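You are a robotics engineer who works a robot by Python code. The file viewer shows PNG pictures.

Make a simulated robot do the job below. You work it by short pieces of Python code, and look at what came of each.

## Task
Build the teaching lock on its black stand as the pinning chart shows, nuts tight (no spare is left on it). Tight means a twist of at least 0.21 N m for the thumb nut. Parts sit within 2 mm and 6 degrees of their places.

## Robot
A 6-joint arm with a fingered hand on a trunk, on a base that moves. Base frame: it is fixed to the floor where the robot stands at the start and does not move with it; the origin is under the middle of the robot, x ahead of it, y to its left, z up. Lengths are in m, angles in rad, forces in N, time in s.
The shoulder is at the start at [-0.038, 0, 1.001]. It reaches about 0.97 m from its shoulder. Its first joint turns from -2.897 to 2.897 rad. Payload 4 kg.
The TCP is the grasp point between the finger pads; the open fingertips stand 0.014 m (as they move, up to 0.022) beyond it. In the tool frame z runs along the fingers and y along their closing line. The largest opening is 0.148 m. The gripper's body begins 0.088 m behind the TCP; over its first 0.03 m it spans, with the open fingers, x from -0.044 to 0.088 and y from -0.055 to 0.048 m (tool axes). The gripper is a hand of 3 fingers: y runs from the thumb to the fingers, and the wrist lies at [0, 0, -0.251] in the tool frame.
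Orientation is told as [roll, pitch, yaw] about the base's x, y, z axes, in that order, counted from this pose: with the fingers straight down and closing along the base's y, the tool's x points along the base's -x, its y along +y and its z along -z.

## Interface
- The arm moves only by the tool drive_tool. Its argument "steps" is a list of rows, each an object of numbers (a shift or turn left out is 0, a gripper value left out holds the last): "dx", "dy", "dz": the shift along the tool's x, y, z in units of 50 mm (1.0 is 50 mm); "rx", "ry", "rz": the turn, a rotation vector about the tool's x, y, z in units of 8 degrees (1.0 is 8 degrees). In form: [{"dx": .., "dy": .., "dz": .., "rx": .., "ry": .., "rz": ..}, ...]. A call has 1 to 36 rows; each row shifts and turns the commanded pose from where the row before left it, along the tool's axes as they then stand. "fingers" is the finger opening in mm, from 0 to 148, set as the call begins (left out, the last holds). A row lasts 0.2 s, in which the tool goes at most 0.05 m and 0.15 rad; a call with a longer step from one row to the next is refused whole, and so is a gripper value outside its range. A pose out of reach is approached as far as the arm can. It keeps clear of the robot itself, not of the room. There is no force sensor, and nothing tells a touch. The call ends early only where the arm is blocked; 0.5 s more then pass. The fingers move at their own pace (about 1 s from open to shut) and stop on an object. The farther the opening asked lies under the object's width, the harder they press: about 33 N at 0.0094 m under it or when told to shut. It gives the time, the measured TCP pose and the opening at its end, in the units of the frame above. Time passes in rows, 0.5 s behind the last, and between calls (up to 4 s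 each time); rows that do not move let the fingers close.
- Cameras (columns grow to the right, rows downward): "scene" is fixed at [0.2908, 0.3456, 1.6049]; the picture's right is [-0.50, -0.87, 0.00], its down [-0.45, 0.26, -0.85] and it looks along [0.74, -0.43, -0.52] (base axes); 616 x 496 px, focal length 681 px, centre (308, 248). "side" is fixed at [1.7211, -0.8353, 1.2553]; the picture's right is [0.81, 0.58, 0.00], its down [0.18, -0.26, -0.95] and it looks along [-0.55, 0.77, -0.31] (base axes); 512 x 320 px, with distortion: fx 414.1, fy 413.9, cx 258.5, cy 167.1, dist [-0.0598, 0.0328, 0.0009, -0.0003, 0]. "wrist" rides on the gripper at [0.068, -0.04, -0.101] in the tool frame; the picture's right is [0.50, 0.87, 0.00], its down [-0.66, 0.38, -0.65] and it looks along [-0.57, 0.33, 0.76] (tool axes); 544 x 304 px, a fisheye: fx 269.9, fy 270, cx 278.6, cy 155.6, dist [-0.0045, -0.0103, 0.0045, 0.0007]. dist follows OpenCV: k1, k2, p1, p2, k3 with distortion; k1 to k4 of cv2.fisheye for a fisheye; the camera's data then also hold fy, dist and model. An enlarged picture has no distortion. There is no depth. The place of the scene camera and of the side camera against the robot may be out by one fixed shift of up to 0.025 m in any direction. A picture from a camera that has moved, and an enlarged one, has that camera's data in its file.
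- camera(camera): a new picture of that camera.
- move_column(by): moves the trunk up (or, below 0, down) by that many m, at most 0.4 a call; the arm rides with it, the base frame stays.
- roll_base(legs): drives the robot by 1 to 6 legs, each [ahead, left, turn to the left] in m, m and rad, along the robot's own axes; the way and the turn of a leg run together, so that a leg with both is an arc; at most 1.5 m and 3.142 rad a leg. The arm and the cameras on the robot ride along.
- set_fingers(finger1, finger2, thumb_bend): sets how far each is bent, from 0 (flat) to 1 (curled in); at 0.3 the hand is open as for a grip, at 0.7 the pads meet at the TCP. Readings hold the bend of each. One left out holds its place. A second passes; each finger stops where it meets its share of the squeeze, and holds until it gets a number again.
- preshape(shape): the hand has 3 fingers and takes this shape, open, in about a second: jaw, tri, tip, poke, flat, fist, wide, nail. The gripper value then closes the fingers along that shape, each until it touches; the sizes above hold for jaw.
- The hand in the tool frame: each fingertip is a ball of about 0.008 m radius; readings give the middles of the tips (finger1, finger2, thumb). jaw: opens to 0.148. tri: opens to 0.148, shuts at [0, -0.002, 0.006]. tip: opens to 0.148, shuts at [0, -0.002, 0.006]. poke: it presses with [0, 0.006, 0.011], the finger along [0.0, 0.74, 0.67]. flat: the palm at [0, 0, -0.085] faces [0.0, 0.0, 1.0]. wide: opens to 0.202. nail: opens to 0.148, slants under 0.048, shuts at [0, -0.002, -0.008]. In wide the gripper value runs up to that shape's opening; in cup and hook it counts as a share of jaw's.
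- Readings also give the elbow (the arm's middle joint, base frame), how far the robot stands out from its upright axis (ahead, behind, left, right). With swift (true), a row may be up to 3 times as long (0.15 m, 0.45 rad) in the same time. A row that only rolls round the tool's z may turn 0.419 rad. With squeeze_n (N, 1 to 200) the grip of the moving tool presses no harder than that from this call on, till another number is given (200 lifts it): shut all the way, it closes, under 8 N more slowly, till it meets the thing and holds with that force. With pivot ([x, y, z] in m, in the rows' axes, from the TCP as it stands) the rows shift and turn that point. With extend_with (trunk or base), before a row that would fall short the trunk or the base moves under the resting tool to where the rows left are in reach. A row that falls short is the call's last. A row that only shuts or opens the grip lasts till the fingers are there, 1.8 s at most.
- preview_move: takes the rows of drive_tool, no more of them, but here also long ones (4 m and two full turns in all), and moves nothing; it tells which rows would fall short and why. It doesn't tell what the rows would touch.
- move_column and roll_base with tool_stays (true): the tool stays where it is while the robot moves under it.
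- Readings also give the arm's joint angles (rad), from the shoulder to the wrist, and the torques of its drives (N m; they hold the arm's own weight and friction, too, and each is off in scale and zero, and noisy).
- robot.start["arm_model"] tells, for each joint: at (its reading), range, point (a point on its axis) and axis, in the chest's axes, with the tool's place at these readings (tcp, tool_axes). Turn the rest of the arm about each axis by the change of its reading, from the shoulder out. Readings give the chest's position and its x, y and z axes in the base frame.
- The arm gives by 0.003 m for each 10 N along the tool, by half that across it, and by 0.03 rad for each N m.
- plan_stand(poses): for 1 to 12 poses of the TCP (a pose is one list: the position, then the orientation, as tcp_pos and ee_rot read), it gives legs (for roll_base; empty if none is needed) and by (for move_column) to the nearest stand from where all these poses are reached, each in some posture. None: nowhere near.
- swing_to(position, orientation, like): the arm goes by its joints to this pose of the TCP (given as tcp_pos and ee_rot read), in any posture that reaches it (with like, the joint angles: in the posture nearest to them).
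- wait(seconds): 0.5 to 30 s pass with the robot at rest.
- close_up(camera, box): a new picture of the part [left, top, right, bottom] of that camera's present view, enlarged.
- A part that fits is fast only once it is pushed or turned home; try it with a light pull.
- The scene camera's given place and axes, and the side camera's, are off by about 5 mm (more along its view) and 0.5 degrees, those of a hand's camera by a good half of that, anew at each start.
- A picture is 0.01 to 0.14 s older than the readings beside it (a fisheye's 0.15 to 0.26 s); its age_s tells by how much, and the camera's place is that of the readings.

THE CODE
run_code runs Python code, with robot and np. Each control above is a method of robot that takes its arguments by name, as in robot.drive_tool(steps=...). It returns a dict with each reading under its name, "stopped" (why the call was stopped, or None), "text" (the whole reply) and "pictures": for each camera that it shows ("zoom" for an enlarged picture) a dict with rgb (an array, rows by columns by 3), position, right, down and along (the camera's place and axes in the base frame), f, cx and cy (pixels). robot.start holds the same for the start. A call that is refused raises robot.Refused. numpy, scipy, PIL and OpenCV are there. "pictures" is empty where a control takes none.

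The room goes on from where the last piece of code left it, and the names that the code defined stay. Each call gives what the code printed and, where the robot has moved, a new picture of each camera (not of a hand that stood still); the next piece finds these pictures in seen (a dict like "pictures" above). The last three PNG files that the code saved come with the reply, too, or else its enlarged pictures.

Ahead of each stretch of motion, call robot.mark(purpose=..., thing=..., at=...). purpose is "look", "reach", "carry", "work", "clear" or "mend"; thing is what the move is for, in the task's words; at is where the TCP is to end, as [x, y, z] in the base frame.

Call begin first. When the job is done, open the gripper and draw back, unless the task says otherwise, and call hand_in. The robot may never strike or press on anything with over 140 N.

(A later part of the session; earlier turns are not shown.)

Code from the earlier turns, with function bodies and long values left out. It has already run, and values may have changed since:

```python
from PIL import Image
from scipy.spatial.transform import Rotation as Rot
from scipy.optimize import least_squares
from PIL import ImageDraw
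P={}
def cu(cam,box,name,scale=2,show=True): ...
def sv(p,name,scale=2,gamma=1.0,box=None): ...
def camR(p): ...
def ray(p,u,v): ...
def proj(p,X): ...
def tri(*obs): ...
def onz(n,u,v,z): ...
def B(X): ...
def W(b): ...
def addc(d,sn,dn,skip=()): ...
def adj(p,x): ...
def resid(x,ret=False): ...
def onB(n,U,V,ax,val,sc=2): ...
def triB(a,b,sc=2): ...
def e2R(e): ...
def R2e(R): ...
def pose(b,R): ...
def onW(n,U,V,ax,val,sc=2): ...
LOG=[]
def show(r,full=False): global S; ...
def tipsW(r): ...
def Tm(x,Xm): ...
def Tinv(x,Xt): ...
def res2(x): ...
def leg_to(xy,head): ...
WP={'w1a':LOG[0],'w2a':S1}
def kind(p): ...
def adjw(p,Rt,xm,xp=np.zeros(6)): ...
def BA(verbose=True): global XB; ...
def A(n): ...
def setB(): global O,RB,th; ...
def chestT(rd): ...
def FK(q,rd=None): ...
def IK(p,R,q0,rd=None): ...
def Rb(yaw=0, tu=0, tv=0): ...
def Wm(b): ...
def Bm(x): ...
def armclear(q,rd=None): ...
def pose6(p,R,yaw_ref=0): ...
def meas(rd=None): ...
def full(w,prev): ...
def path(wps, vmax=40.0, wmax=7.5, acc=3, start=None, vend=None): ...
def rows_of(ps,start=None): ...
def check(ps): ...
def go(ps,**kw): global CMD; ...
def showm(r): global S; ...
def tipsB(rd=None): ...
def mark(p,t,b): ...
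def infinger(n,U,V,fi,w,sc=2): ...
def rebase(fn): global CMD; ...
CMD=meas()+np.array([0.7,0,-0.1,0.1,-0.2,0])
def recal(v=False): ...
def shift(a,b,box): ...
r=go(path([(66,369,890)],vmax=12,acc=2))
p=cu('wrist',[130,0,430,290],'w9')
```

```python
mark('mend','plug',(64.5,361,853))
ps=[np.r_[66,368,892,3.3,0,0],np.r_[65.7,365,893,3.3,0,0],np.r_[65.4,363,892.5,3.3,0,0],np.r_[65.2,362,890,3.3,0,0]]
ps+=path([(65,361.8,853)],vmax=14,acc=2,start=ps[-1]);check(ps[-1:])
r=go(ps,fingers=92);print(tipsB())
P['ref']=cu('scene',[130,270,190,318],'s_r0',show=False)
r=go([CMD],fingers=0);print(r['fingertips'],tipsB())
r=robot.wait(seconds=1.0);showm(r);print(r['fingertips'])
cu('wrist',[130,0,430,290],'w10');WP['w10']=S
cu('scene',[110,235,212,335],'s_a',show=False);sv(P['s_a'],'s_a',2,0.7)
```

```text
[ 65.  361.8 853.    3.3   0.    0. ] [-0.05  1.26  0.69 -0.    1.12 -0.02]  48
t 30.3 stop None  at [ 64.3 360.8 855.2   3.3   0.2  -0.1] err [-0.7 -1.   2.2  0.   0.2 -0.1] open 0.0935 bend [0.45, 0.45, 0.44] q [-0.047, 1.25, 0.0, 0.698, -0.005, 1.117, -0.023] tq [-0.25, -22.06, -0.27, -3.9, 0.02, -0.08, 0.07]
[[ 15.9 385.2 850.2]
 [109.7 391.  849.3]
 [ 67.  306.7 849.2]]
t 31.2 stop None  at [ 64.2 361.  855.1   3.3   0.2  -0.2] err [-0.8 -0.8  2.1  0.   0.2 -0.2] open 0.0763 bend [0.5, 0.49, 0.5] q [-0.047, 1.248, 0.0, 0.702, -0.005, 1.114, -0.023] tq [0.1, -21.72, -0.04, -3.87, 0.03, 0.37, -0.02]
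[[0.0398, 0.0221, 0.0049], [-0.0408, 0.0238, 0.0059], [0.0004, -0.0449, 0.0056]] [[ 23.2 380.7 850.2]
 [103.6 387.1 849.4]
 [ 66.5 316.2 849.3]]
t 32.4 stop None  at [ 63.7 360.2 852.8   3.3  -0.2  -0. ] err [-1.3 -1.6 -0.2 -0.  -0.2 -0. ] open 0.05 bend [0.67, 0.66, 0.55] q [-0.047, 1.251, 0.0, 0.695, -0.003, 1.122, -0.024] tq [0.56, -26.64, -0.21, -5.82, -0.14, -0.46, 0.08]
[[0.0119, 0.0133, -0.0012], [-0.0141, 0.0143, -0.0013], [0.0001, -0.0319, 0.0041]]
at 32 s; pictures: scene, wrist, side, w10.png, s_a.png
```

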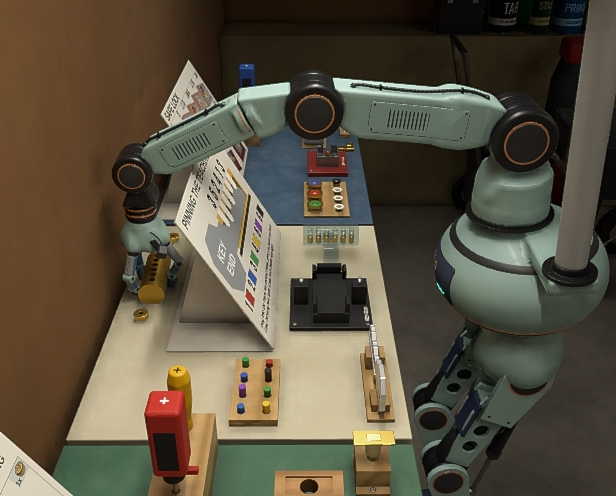

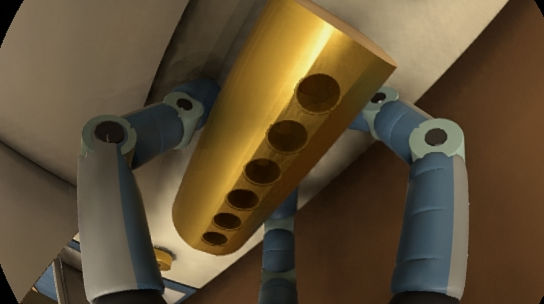

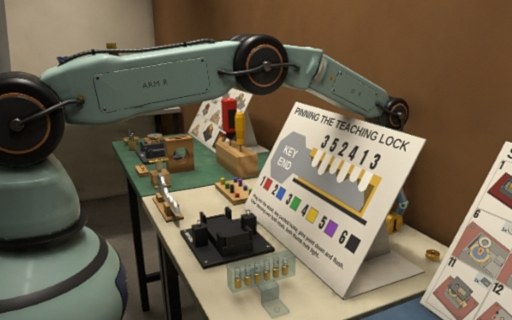

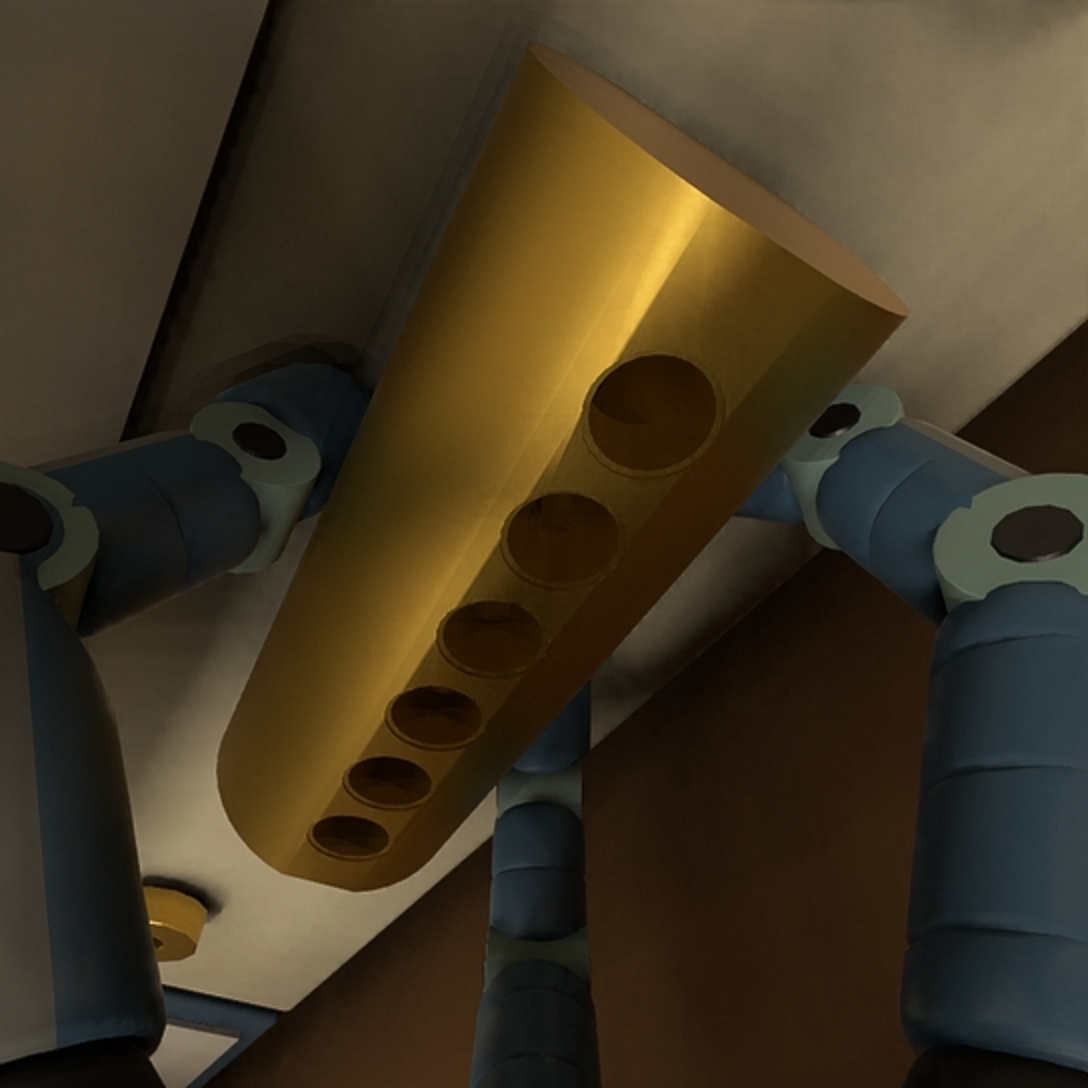

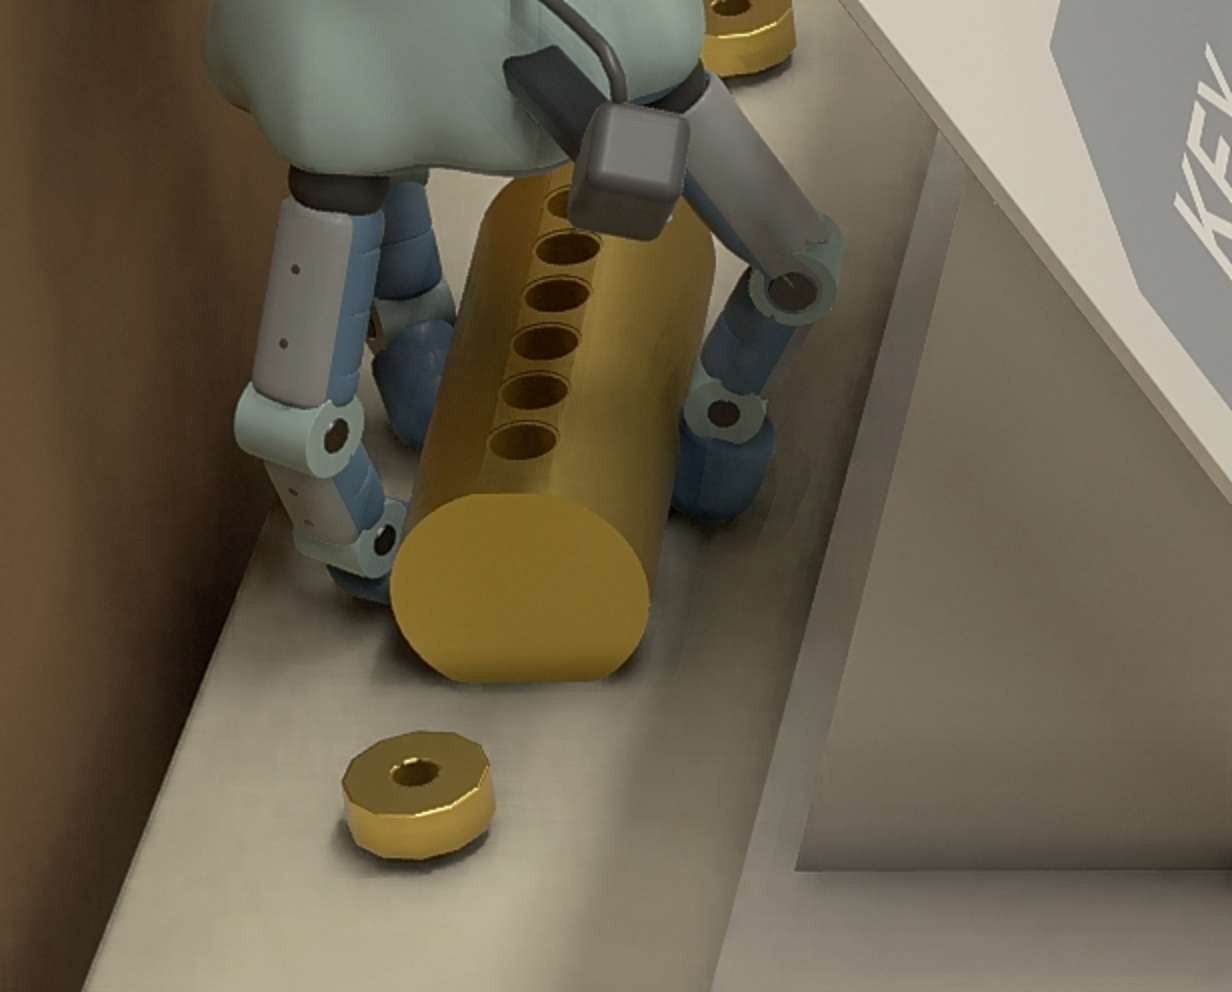

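```python
S10=S
def over(n,pts,name,sc=2,gamma=0.7,R=None):
    a=(255*(P[n]['rgb']/255.)**gamma).astype(np.uint8);im=Image.fromarray(a);im=im.resize((im.width*sc,im.height*sc),Image.BICUBIC);d=ImageDraw.Draw(im);p=A(n)
    for X_ in np.atleast_2d(pts):
        u,v=proj(p,X_)[0]*sc;d.line([u-6,v,u+6,v],fill=(255,0,0));d.line([u,v-6,u,v+6],fill=(255,0,0))
        if R: rr=R/1000*p['f']*sc/((X_-p['position'])@p['along']);d.ellipse([u-rr,v-rr,u+rr,v+rr],outline=(255,0,0))
    im.save(name+'.png')
cu('scene',[110,235,212,335],'s_a',show=False);over('s_a',tipsW(S),'o1',R=8,gamma=0.55)
over('w9',tipsW(LOG[-4]),'o2',R=8);print(LOG[-4]['clock'])
over('w10',tipsW(S),'o3',R=8)
print('th',infinger('w10',259,440,2,8.5),'f1',infinger('w10',835,419,0,-8.5))
```

```text
28.3
th [ 46.6 -13.1] f1 [48.6 -9.1]
at 32 s; pictures: o1.png, o2.png, o3.png
```

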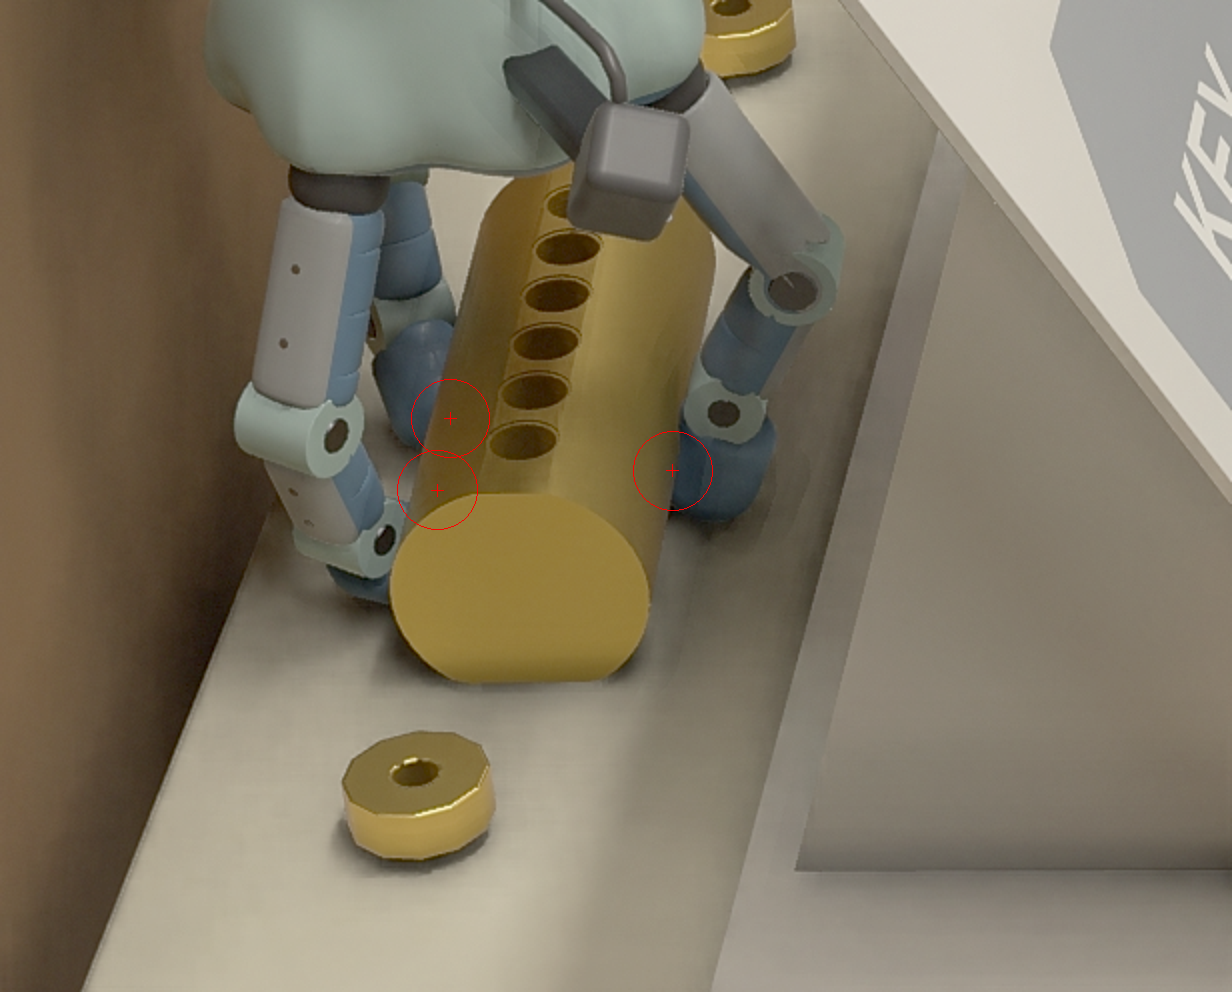

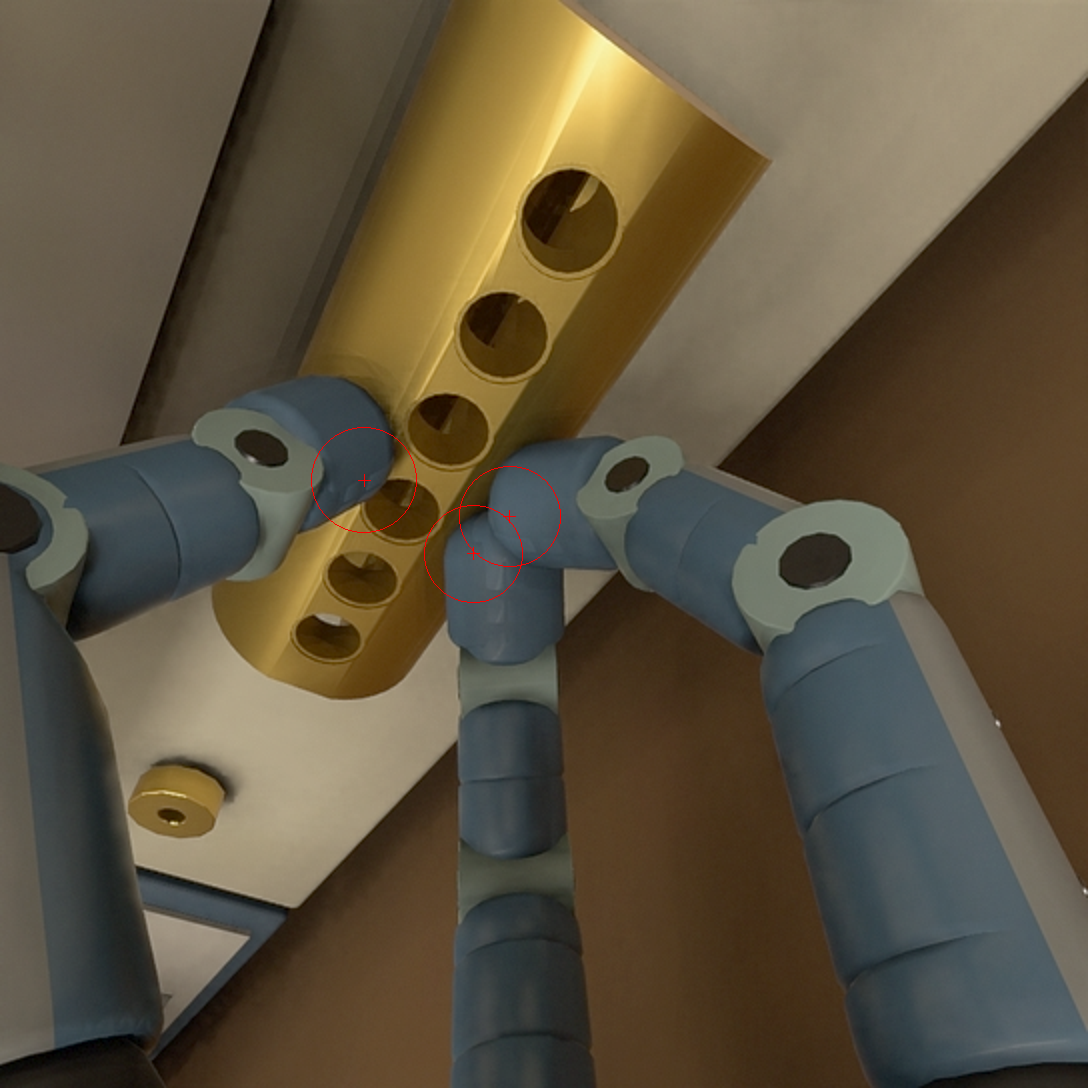

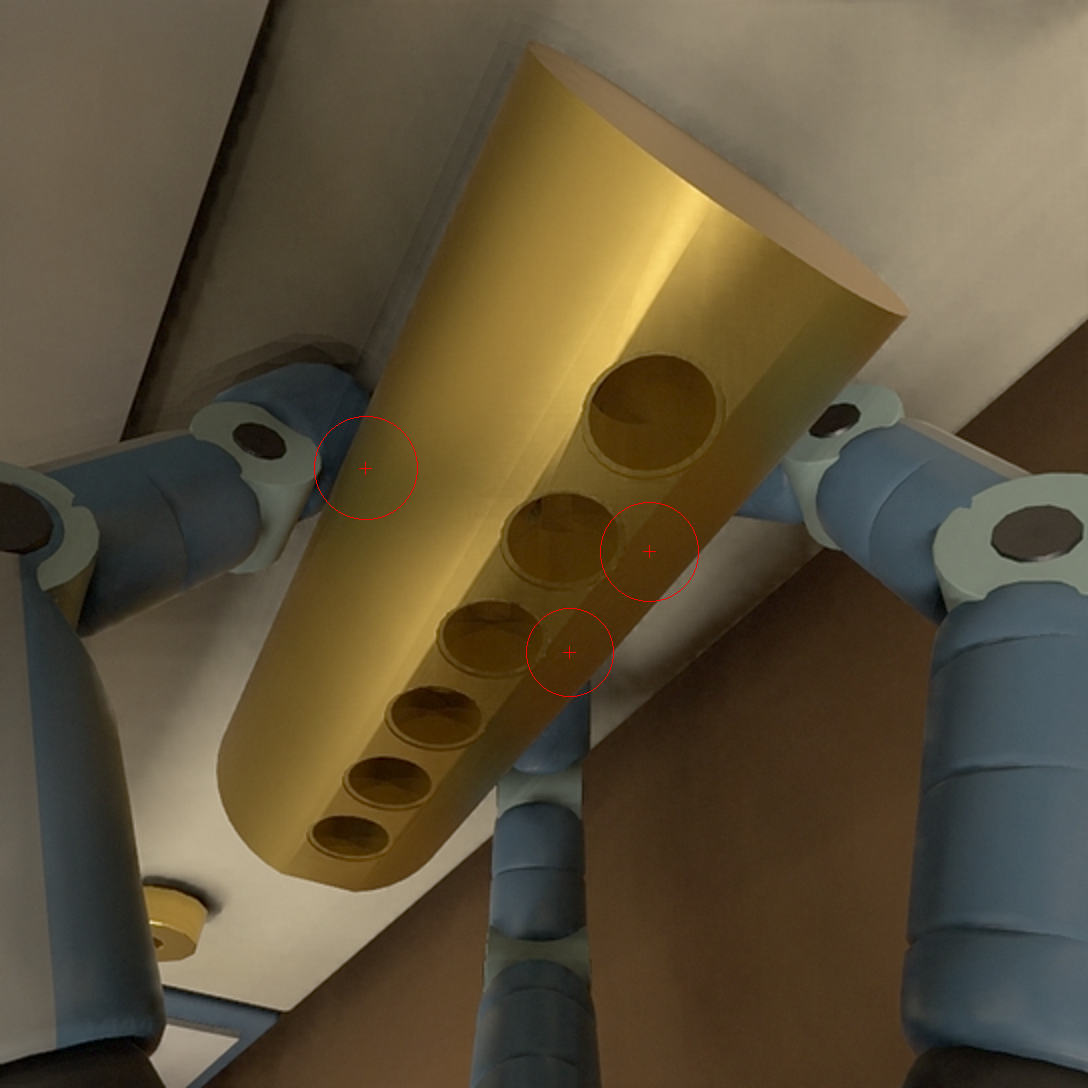

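```python
ims=[]
for i in range(2):
    r=robot.wait(seconds=0.5);showm(r);print(r['fingertips'])
    p=cu('scene',[110,235,212,335],'s_a',show=False);over('s_a',tipsW(S),'o%d'%i,R=8,gamma=0.55,sc=1)
cu('wrist',[130,0,430,290],'w11',show=False);WP['w11']=S;over('w11',tipsW(S),'o3',R=8)
```

```text
t 32.9 stop None  at [ 65.  362.  851.    3.3   0.3   0.1] err [-0.   0.2 -2.  -0.   0.3  0.1] open 0.0764 bend [0.78, 0.73, 0.66] q [-0.047, 1.251, 0.0, 0.698, -0.002, 1.114, -0.024] tq [0.29, -27.27, -0.01, -5.36, -0.03, -0.08, 0.01]
[[-0.0033, -0.0014, -0.0086], [-0.0019, 0.0106, -0.0034], [-0.0005, -0.0117, -0.0003]]
t 33.4 stop None  at [ 65.9 362.7 852.2   3.3   0.3   0.1] err [ 0.9  0.9 -0.8 -0.   0.3  0.1] open 0.0119 bend [0.78, 0.72, 0.67] q [-0.047, 1.251, 0.0, 0.698, -0.002, 1.114, -0.026] tq [0.22, -26.16, -0.07, -5.37, -0.08, 0.32, 0.04]
[[-0.0048, -0.0011, -0.005], [-0.0016, 0.0119, -0.0013], [-0.0003, -0.0108, 0.0039]]
at 33 s; pictures: scene, wrist, side, o0.png, o1.png, o3.png
```

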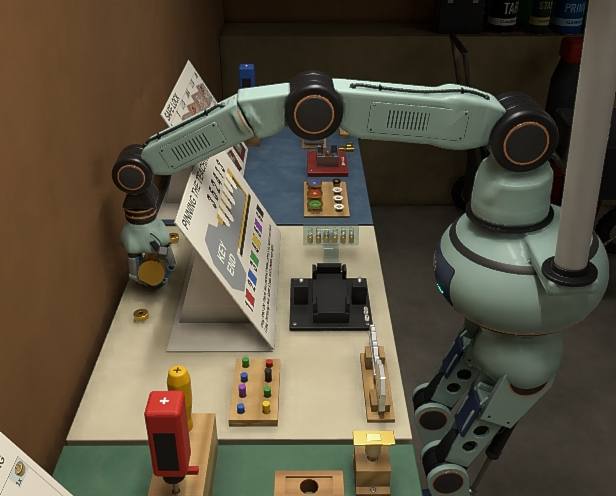

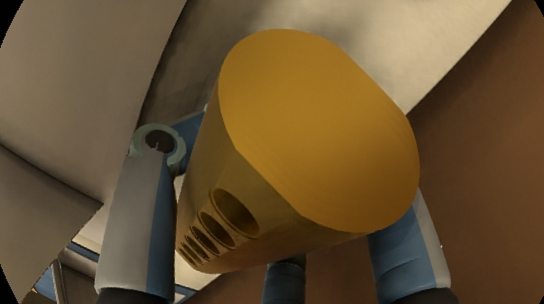

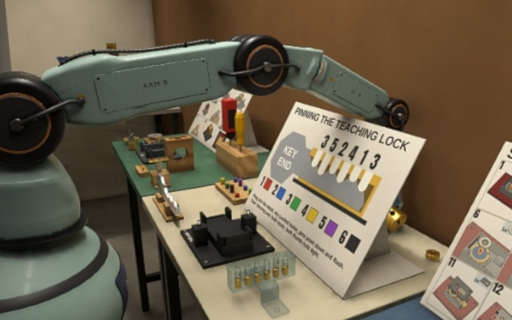

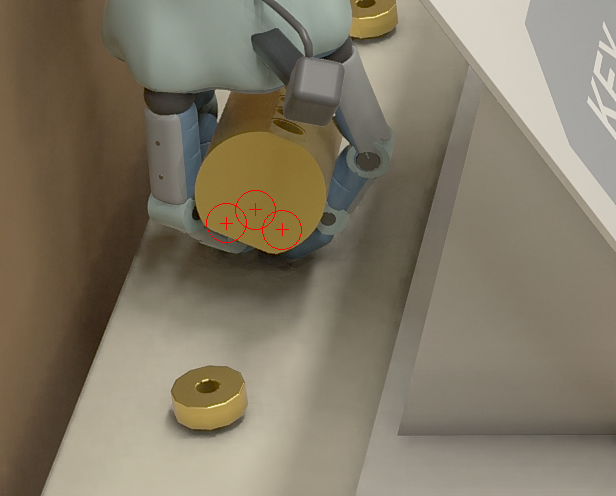

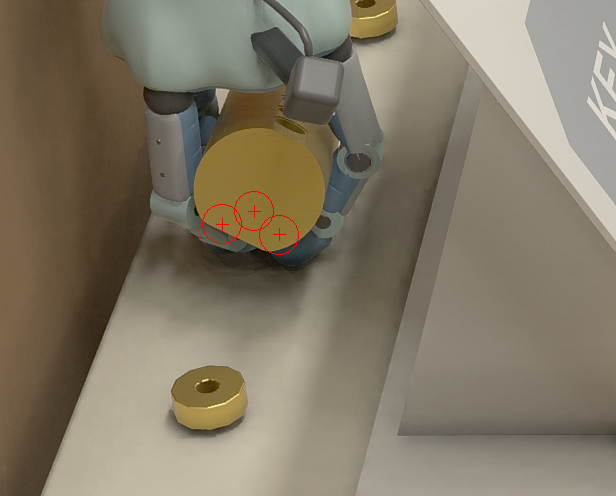

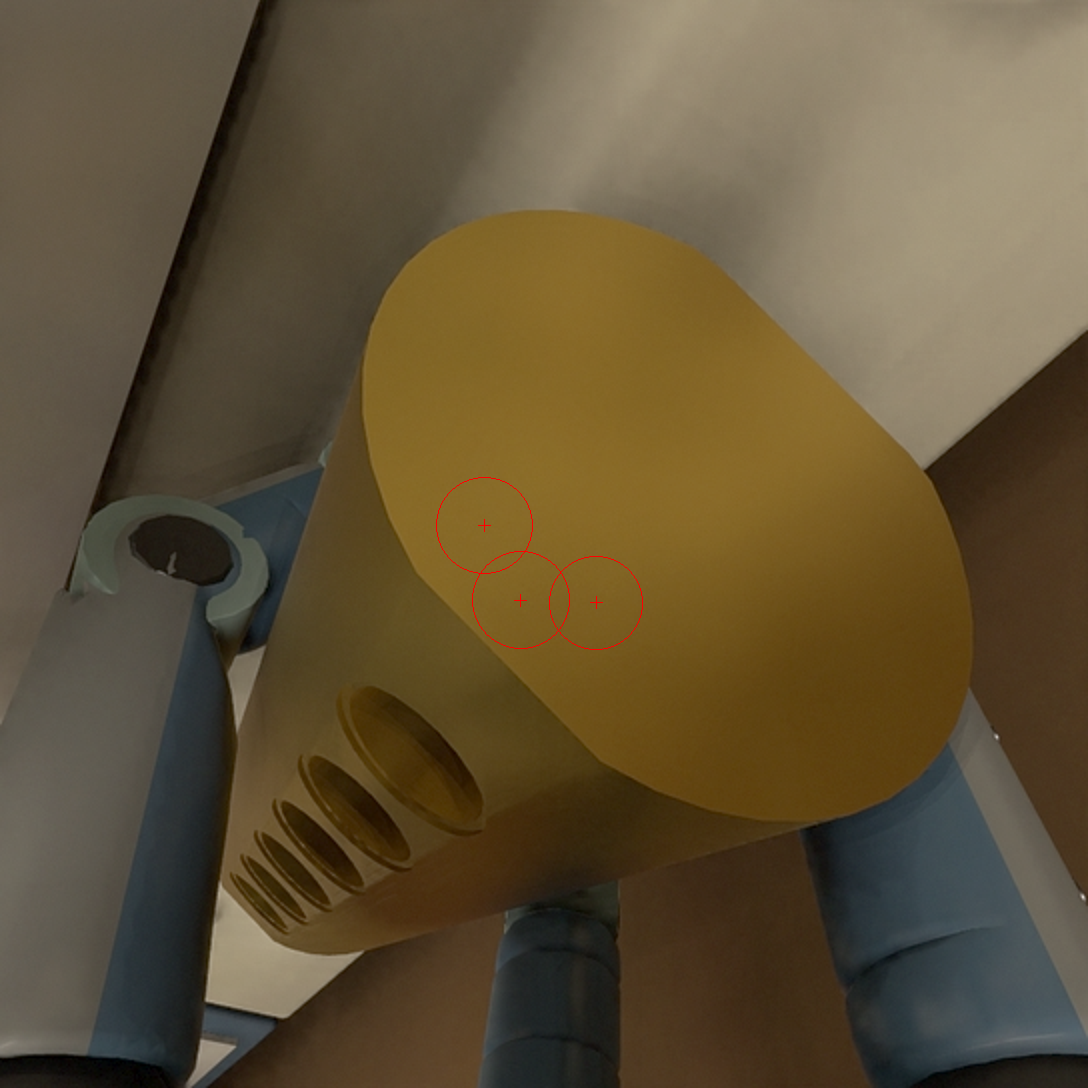

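```python
def plugpts(): 
    d={'g%d'%(6-i):[-62.5+19.3+17.9*i,0,24] for i in range(6)}
    d.update({'tA':[-62.5,-7,24],'tB':[-62.5,7,24],'bA':[-62.5,-14.5,-20.2],'bB':[-62.5,14.5,-20.2]});return {k:np.array(v,float) for k,v in d.items()}
PP=plugpts()
def fitpose(model,obs,x0,prior=None):
    def f(x):
        R=Rot.from_euler('xyz',np.radians(x[3:])).as_matrix();r=[]
        for n,k,U,V,*sg in obs: r.extend((proj(A(n),Wm(x[:3]+R@model[k]))[0]*2-[U,V])/(sg[0] if sg else 2.))
        if prior is not None: r.extend((x-x0)/np.array(prior))
        return np.array(r)
    s=least_squares(f,np.array(x0,float),loss='soft_l1');print('pose',np.round(s.x,1),'res',np.round(s.fun,1));return s.x
x=fitpose(PP,[('w11','g6',412,760),('w11','g5',356,813),('w11','g4',319,855),('w11','tA',418,573,6),('w11','tB',603,763,6),('w11','bA',712,262,8),('w11','bB',930,480,8),('s_a','g6',578,252,3),('s_a','bA',560,505,4),('s_a','bB',408,443,4)],[65,355,885,20,10,3])
Rp=Rot.from_euler('xyz',np.radians(x[3:])).as_matrix()
for c in ([62.5,-14.5,-20.2],[62.5,14.5,-20.2],[-62.5,-14.5,-20.2]): print(x[:3]+Rp@c)
print(tipsB())
cu('side',[365,180,450,250],'d_a',show=False);sv(P['d_a'],'d_a',2,0.6);sv(P['s_a'],'s_a',2,0.55)
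```

```text
pose [ 77.3 352.9 883.7  30.8  17.2   7.9] res [-0.4  0.4  0.1  1.   0.4 -2.1  0.6 -0.6  0.4 -1.7 -3.3 -0.9 -1.5 -0.3  0.6 -1.4 -4.6 -0.9 -1.1 -1.1]
[129.4695 357.932  841.5367]
[130.393  383.22   855.7023]
[ 11.1897 341.545  878.501 ]
[[ 70.8 361.9 857.2]
 [ 66.8 374.7 853.6]
 [ 66.8 352.  848.2]]
at 33 s; pictures: d_a.png, s_a.png
```

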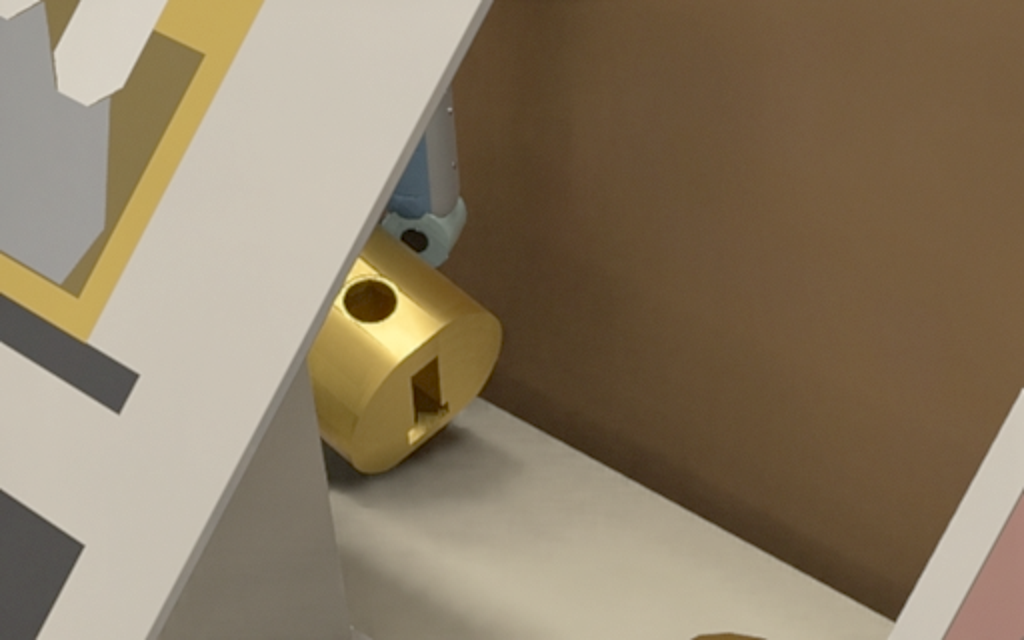

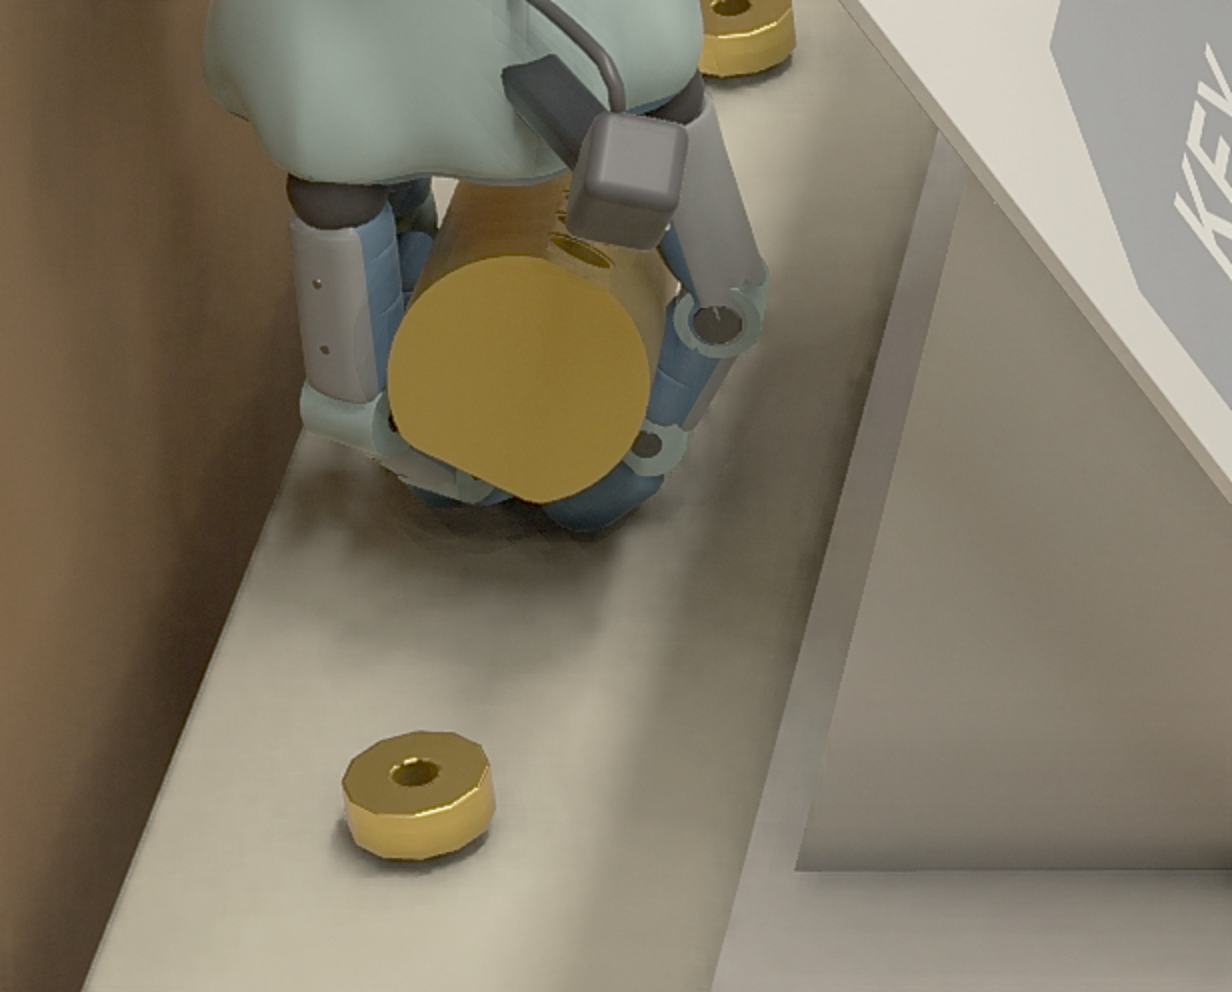

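```python
mark('mend','plug',CMD)
def fing(a,b,c):
    kw={k:v for k,v in zip(('finger1','finger2','thumb_bend'),(a,b,c)) if v is not None}
    r=robot.set_fingers(**kw);showm(r);print(r['fingertips']);return r
r=fing(0.66,0.66,0.655)
cu('scene',[110,235,212,335],'s_a',show=False);sv(P['s_a'],'s_a',2,0.55)
cu('side',[365,180,450,250],'d_a',show=False);sv(P['d_a'],'d_a',2,0.6)
```

```text
t 34.7 stop None  at [ 64.  362.  857.7   3.4  -0.1  -0.1] err [-1.   0.2  4.7  0.1 -0.1 -0.1] open 0.0237 bend [0.66, 0.56, 0.64] q [-0.047, 1.25, 0.0, 0.688, -0.003, 1.133, -0.024] tq [-0.73, -18.57, -0.24, -3.37, -0.01, -0.78, 0.11]
[[0.0124, 0.0112, 0.0042], [-0.0287, 0.0168, 0.0091], [0.0001, -0.0275, 0.0087]]
at 35 s; pictures: scene, wrist, side, s_a.png, d_a.png
```

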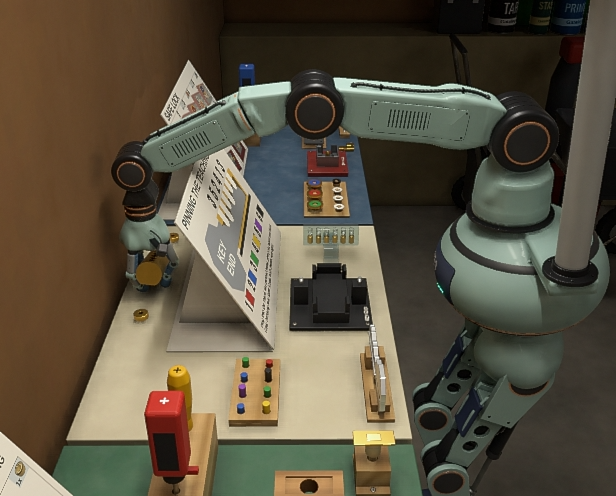

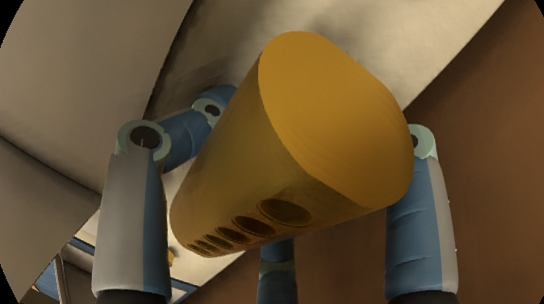

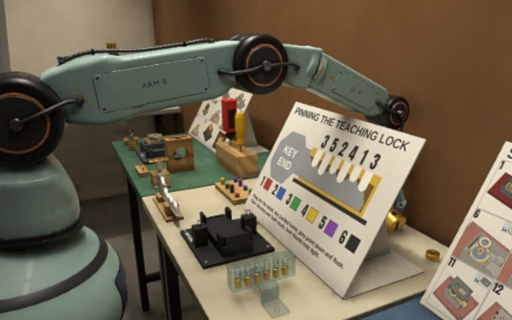

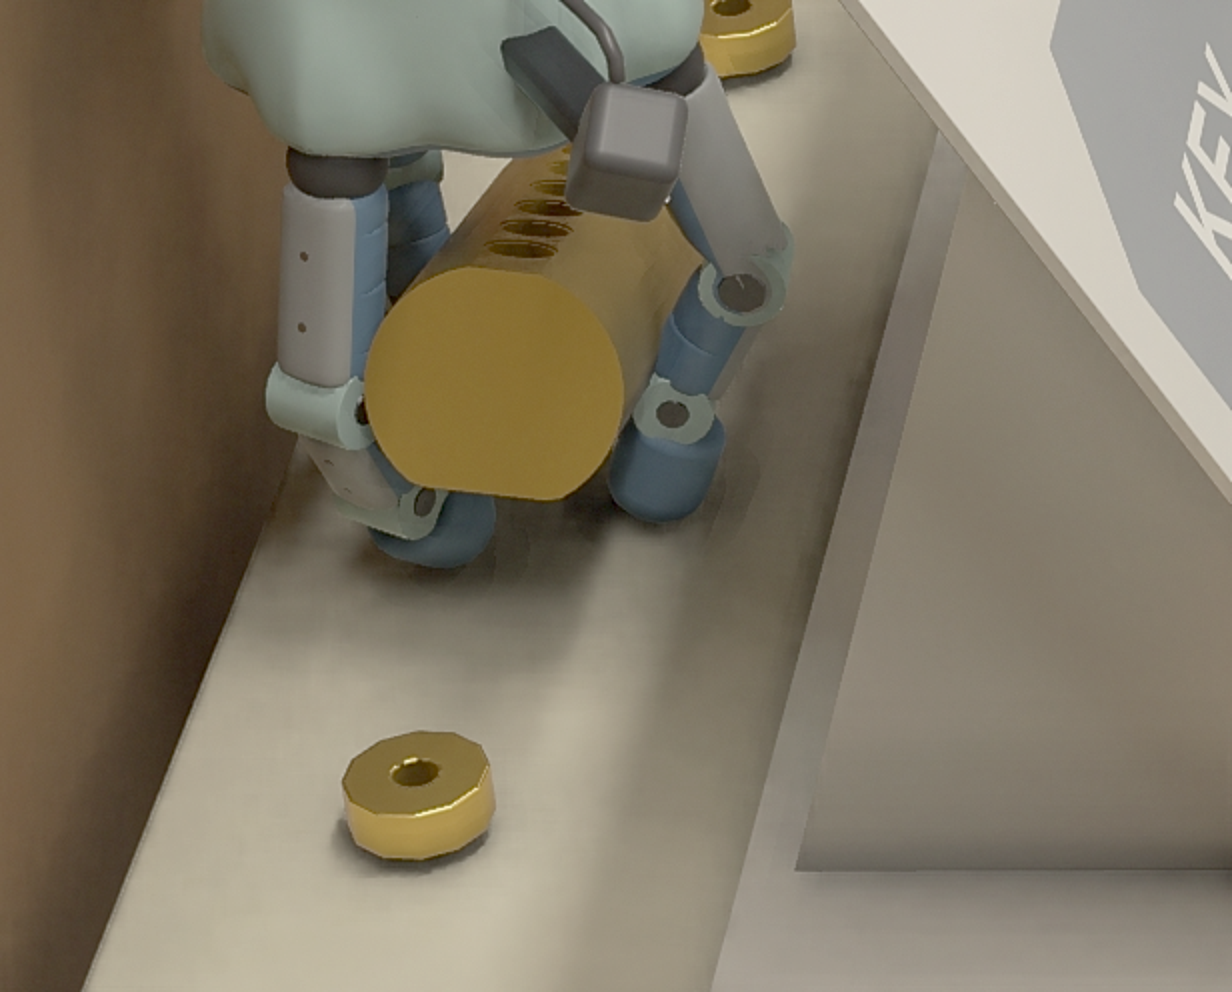

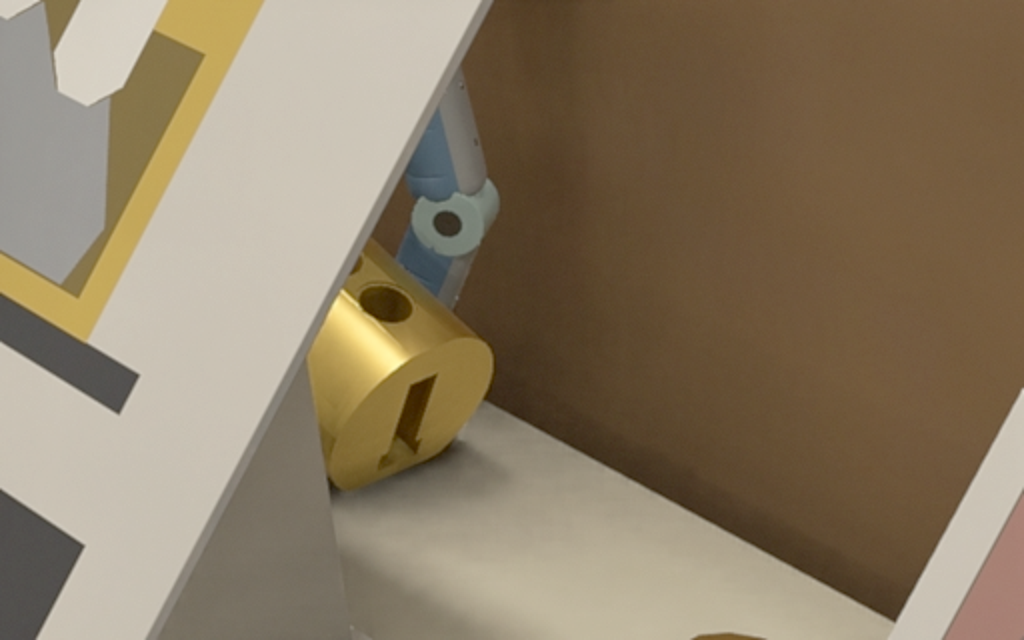

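```python
r=fing(0.57,0.5,0.55)
cu('scene',[110,235,212,335],'s_a',show=False);sv(P['s_a'],'o1',1,0.55)
c=CMD+np.array([0,0,3,0,0,0])
r=go([c,c,c],fingers=92);print(r['fingertips'])
cu('scene',[110,235,212,335],'s_a',show=False);sv(P['s_a'],'s_a',2,0.55)
cu('wrist',[130,0,430,290],'w12');WP['w12']=S
```

```text
t 36.0 stop None  at [ 66.  363.5 858.8   3.4   0.8  -0.6] err [ 1.   1.7  5.8  0.1  0.8 -0.6] open 0.0546 bend [0.56, 0.42, 0.53] q [-0.049, 1.239, 0.0, 0.709, -0.016, 1.107, -0.017] tq [-1.23, -19.32, -0.13, -2.43, 0.37, 0.45, 0.1]
[[0.0285, 0.0195, 0.0048], [-0.0508, 0.0286, 0.0103], [0.0003, -0.043, 0.0084]]
t 36.8 stop None  at [ 64.6 360.8 856.7   3.2   0.2   0.1] err [-0.4 -1.   0.7 -0.1  0.2  0.1] open 0.0915 bend [0.46, 0.45, 0.45] q [-0.047, 1.244, 0.0, 0.7, -0.005, 1.121, -0.024] tq [0.38, -23.47, 0.01, -4.75, 0.0, 0.15, -0.02]
[[0.0459, 0.0271, 0.0061], [-0.0474, 0.0272, 0.0068], [0.0003, -0.0544, 0.0058]]
at 37 s; pictures: scene, wrist, side, o1.png, s_a.png, w12.png
```

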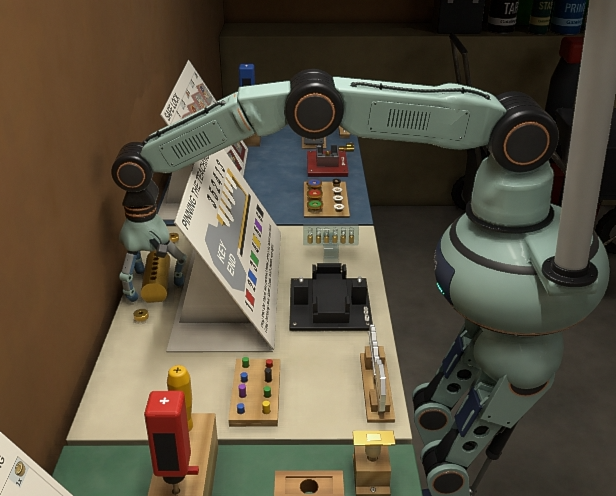

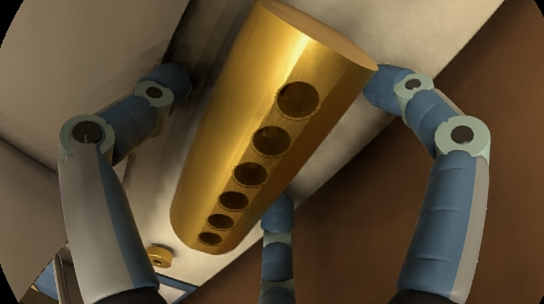

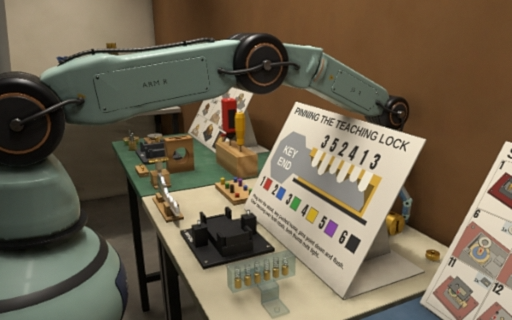

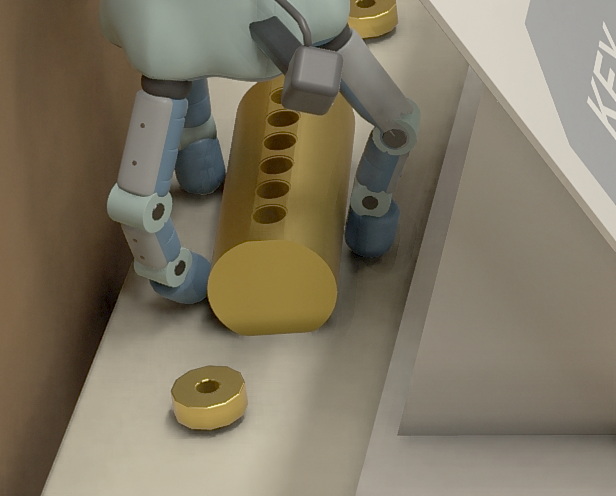

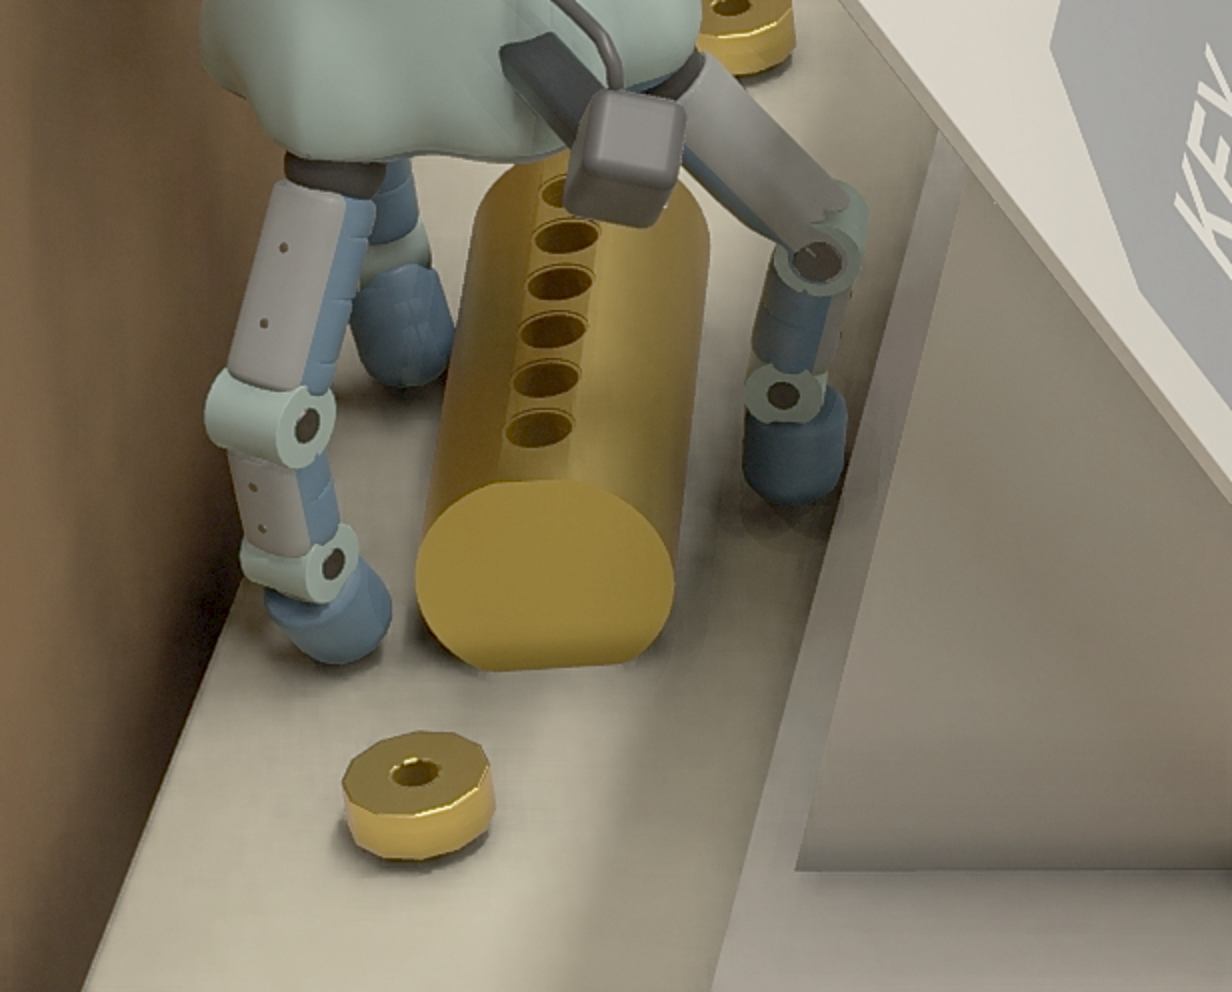

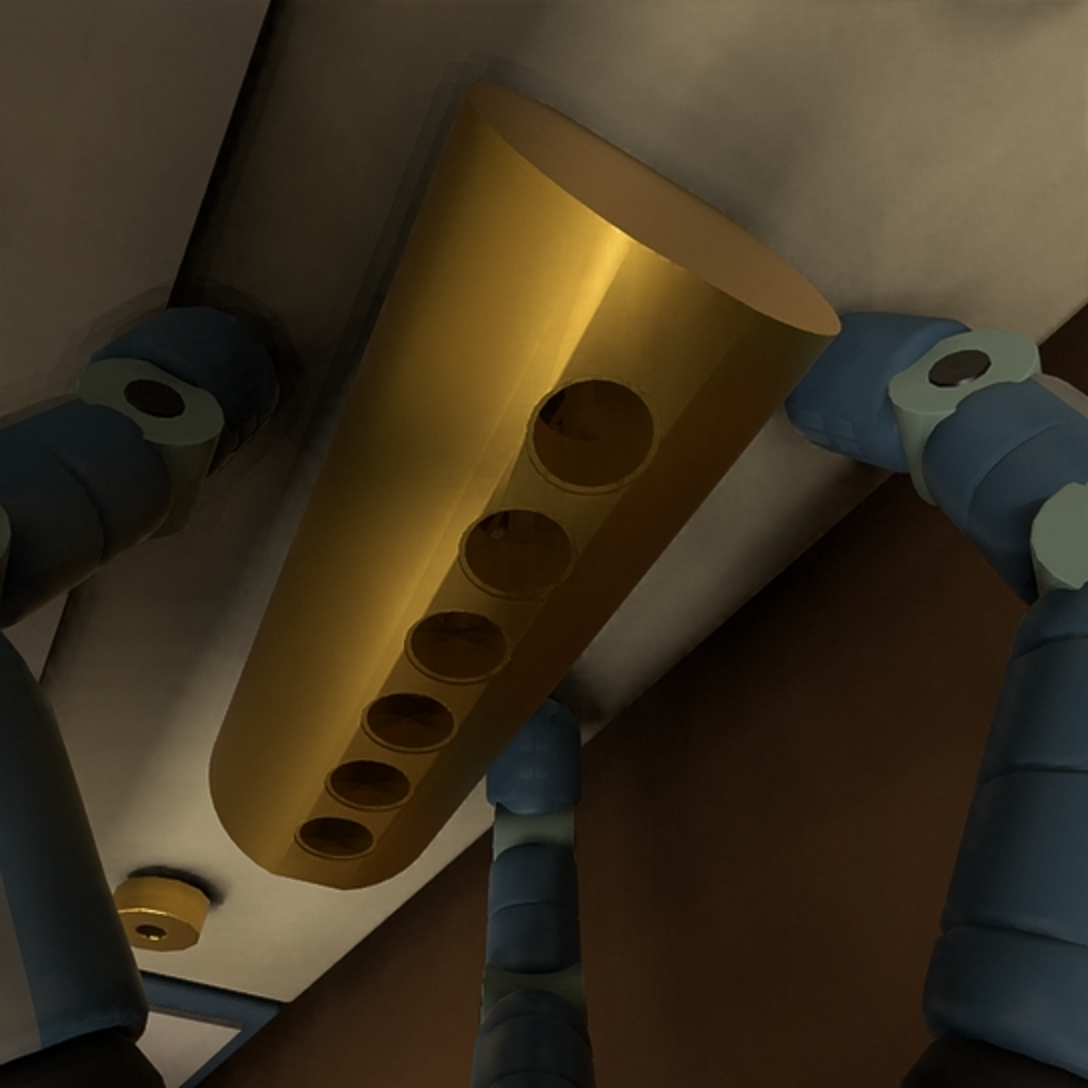

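```python
def fitflat(obs,z=883.2):
    pts=np.array([onB(n,U,V,2,z) for n,k,U,V in obs]);loc=np.array([PP[k][0] for n,k,U,V in obs])
    cu_=np.polyfit(loc,pts[:,0],1);cv_=np.polyfit(loc,pts[:,1],1);return np.round([cu_[1],cv_[1],np.degrees(np.arctan2(cv_[0],cu_[0])),np.hypot(cv_[0],cu_[0])],2)
a=fitflat([('s_a','g6',539,428),('s_a','g5',546,379),('s_a','g4',553,330),('s_a','g3',560,284),('s_a','g2',566,237)])
b=fitflat([('w12','g1',336,837),('w12','g2',369,785),('w12','g3',409,723),('w12','g4',458,646),('w12','g5',518,553),('w12','g6',593,435)]);print(a,b)
pc=(a+b)/2;yw=pc[2];n_=np.array([-np.sin(np.radians(yw)),np.cos(np.radians(yw))]);tg=pc[:2]+16.5*n_+[0.4,1.0];print(tg)
r=go(path([(tg[0],tg[1],856,yw)],vmax=8,acc=1));print(tipsB())
r=fing(0.615,0.615,0.5)
cu('scene',[110,235,212,335],'s_a',show=False);over('s_a',tipsW(S),'s_a',R=8,gamma=0.55)
cu('wrist',[130,0,430,290],'w13');WP['w13']=S
```

```text
[ 72.45 349.61   6.18   0.99] [ 72.02 348.57   6.03   0.99]
[ 70.8802 366.4964]
t 37.3 stop None  at [ 70.4 364.7 856.7   6.    0.2   0. ] err [-0.5 -1.8  0.7 -0.1  0.2  0. ] open 0.0916 bend [0.46, 0.45, 0.45] q [-0.038, 1.267, 0.0, 0.651, -0.003, 1.148, -0.08] tq [0.87, -23.6, -0.04, -4.54, -0.09, 0.06, 0.04]
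[[ 21.9 386.8 850.7]
 [114.7 396.7 850. ]
 [ 75.8 310.6 850.7]]
t 38.6 stop None  at [ 70.7 366.4 855.4   6.1   0.2   0. ] err [-0.2 -0.1 -0.6  0.   0.2  0. ] open 0.0458 bend [0.62, 0.62, 0.5] q [-0.038, 1.269, 0.0, 0.649, -0.003, 1.148, -0.08] tq [0.21, -24.03, 0.0, -4.42, -0.08, 0.38, 0.09]
[[0.0194, 0.0122, 0.0065], [-0.0193, 0.012, 0.006], [-0.0005, -0.0461, 0.0068]]
at 39 s; pictures: scene, wrist, side, s_a.png, w13.png
```

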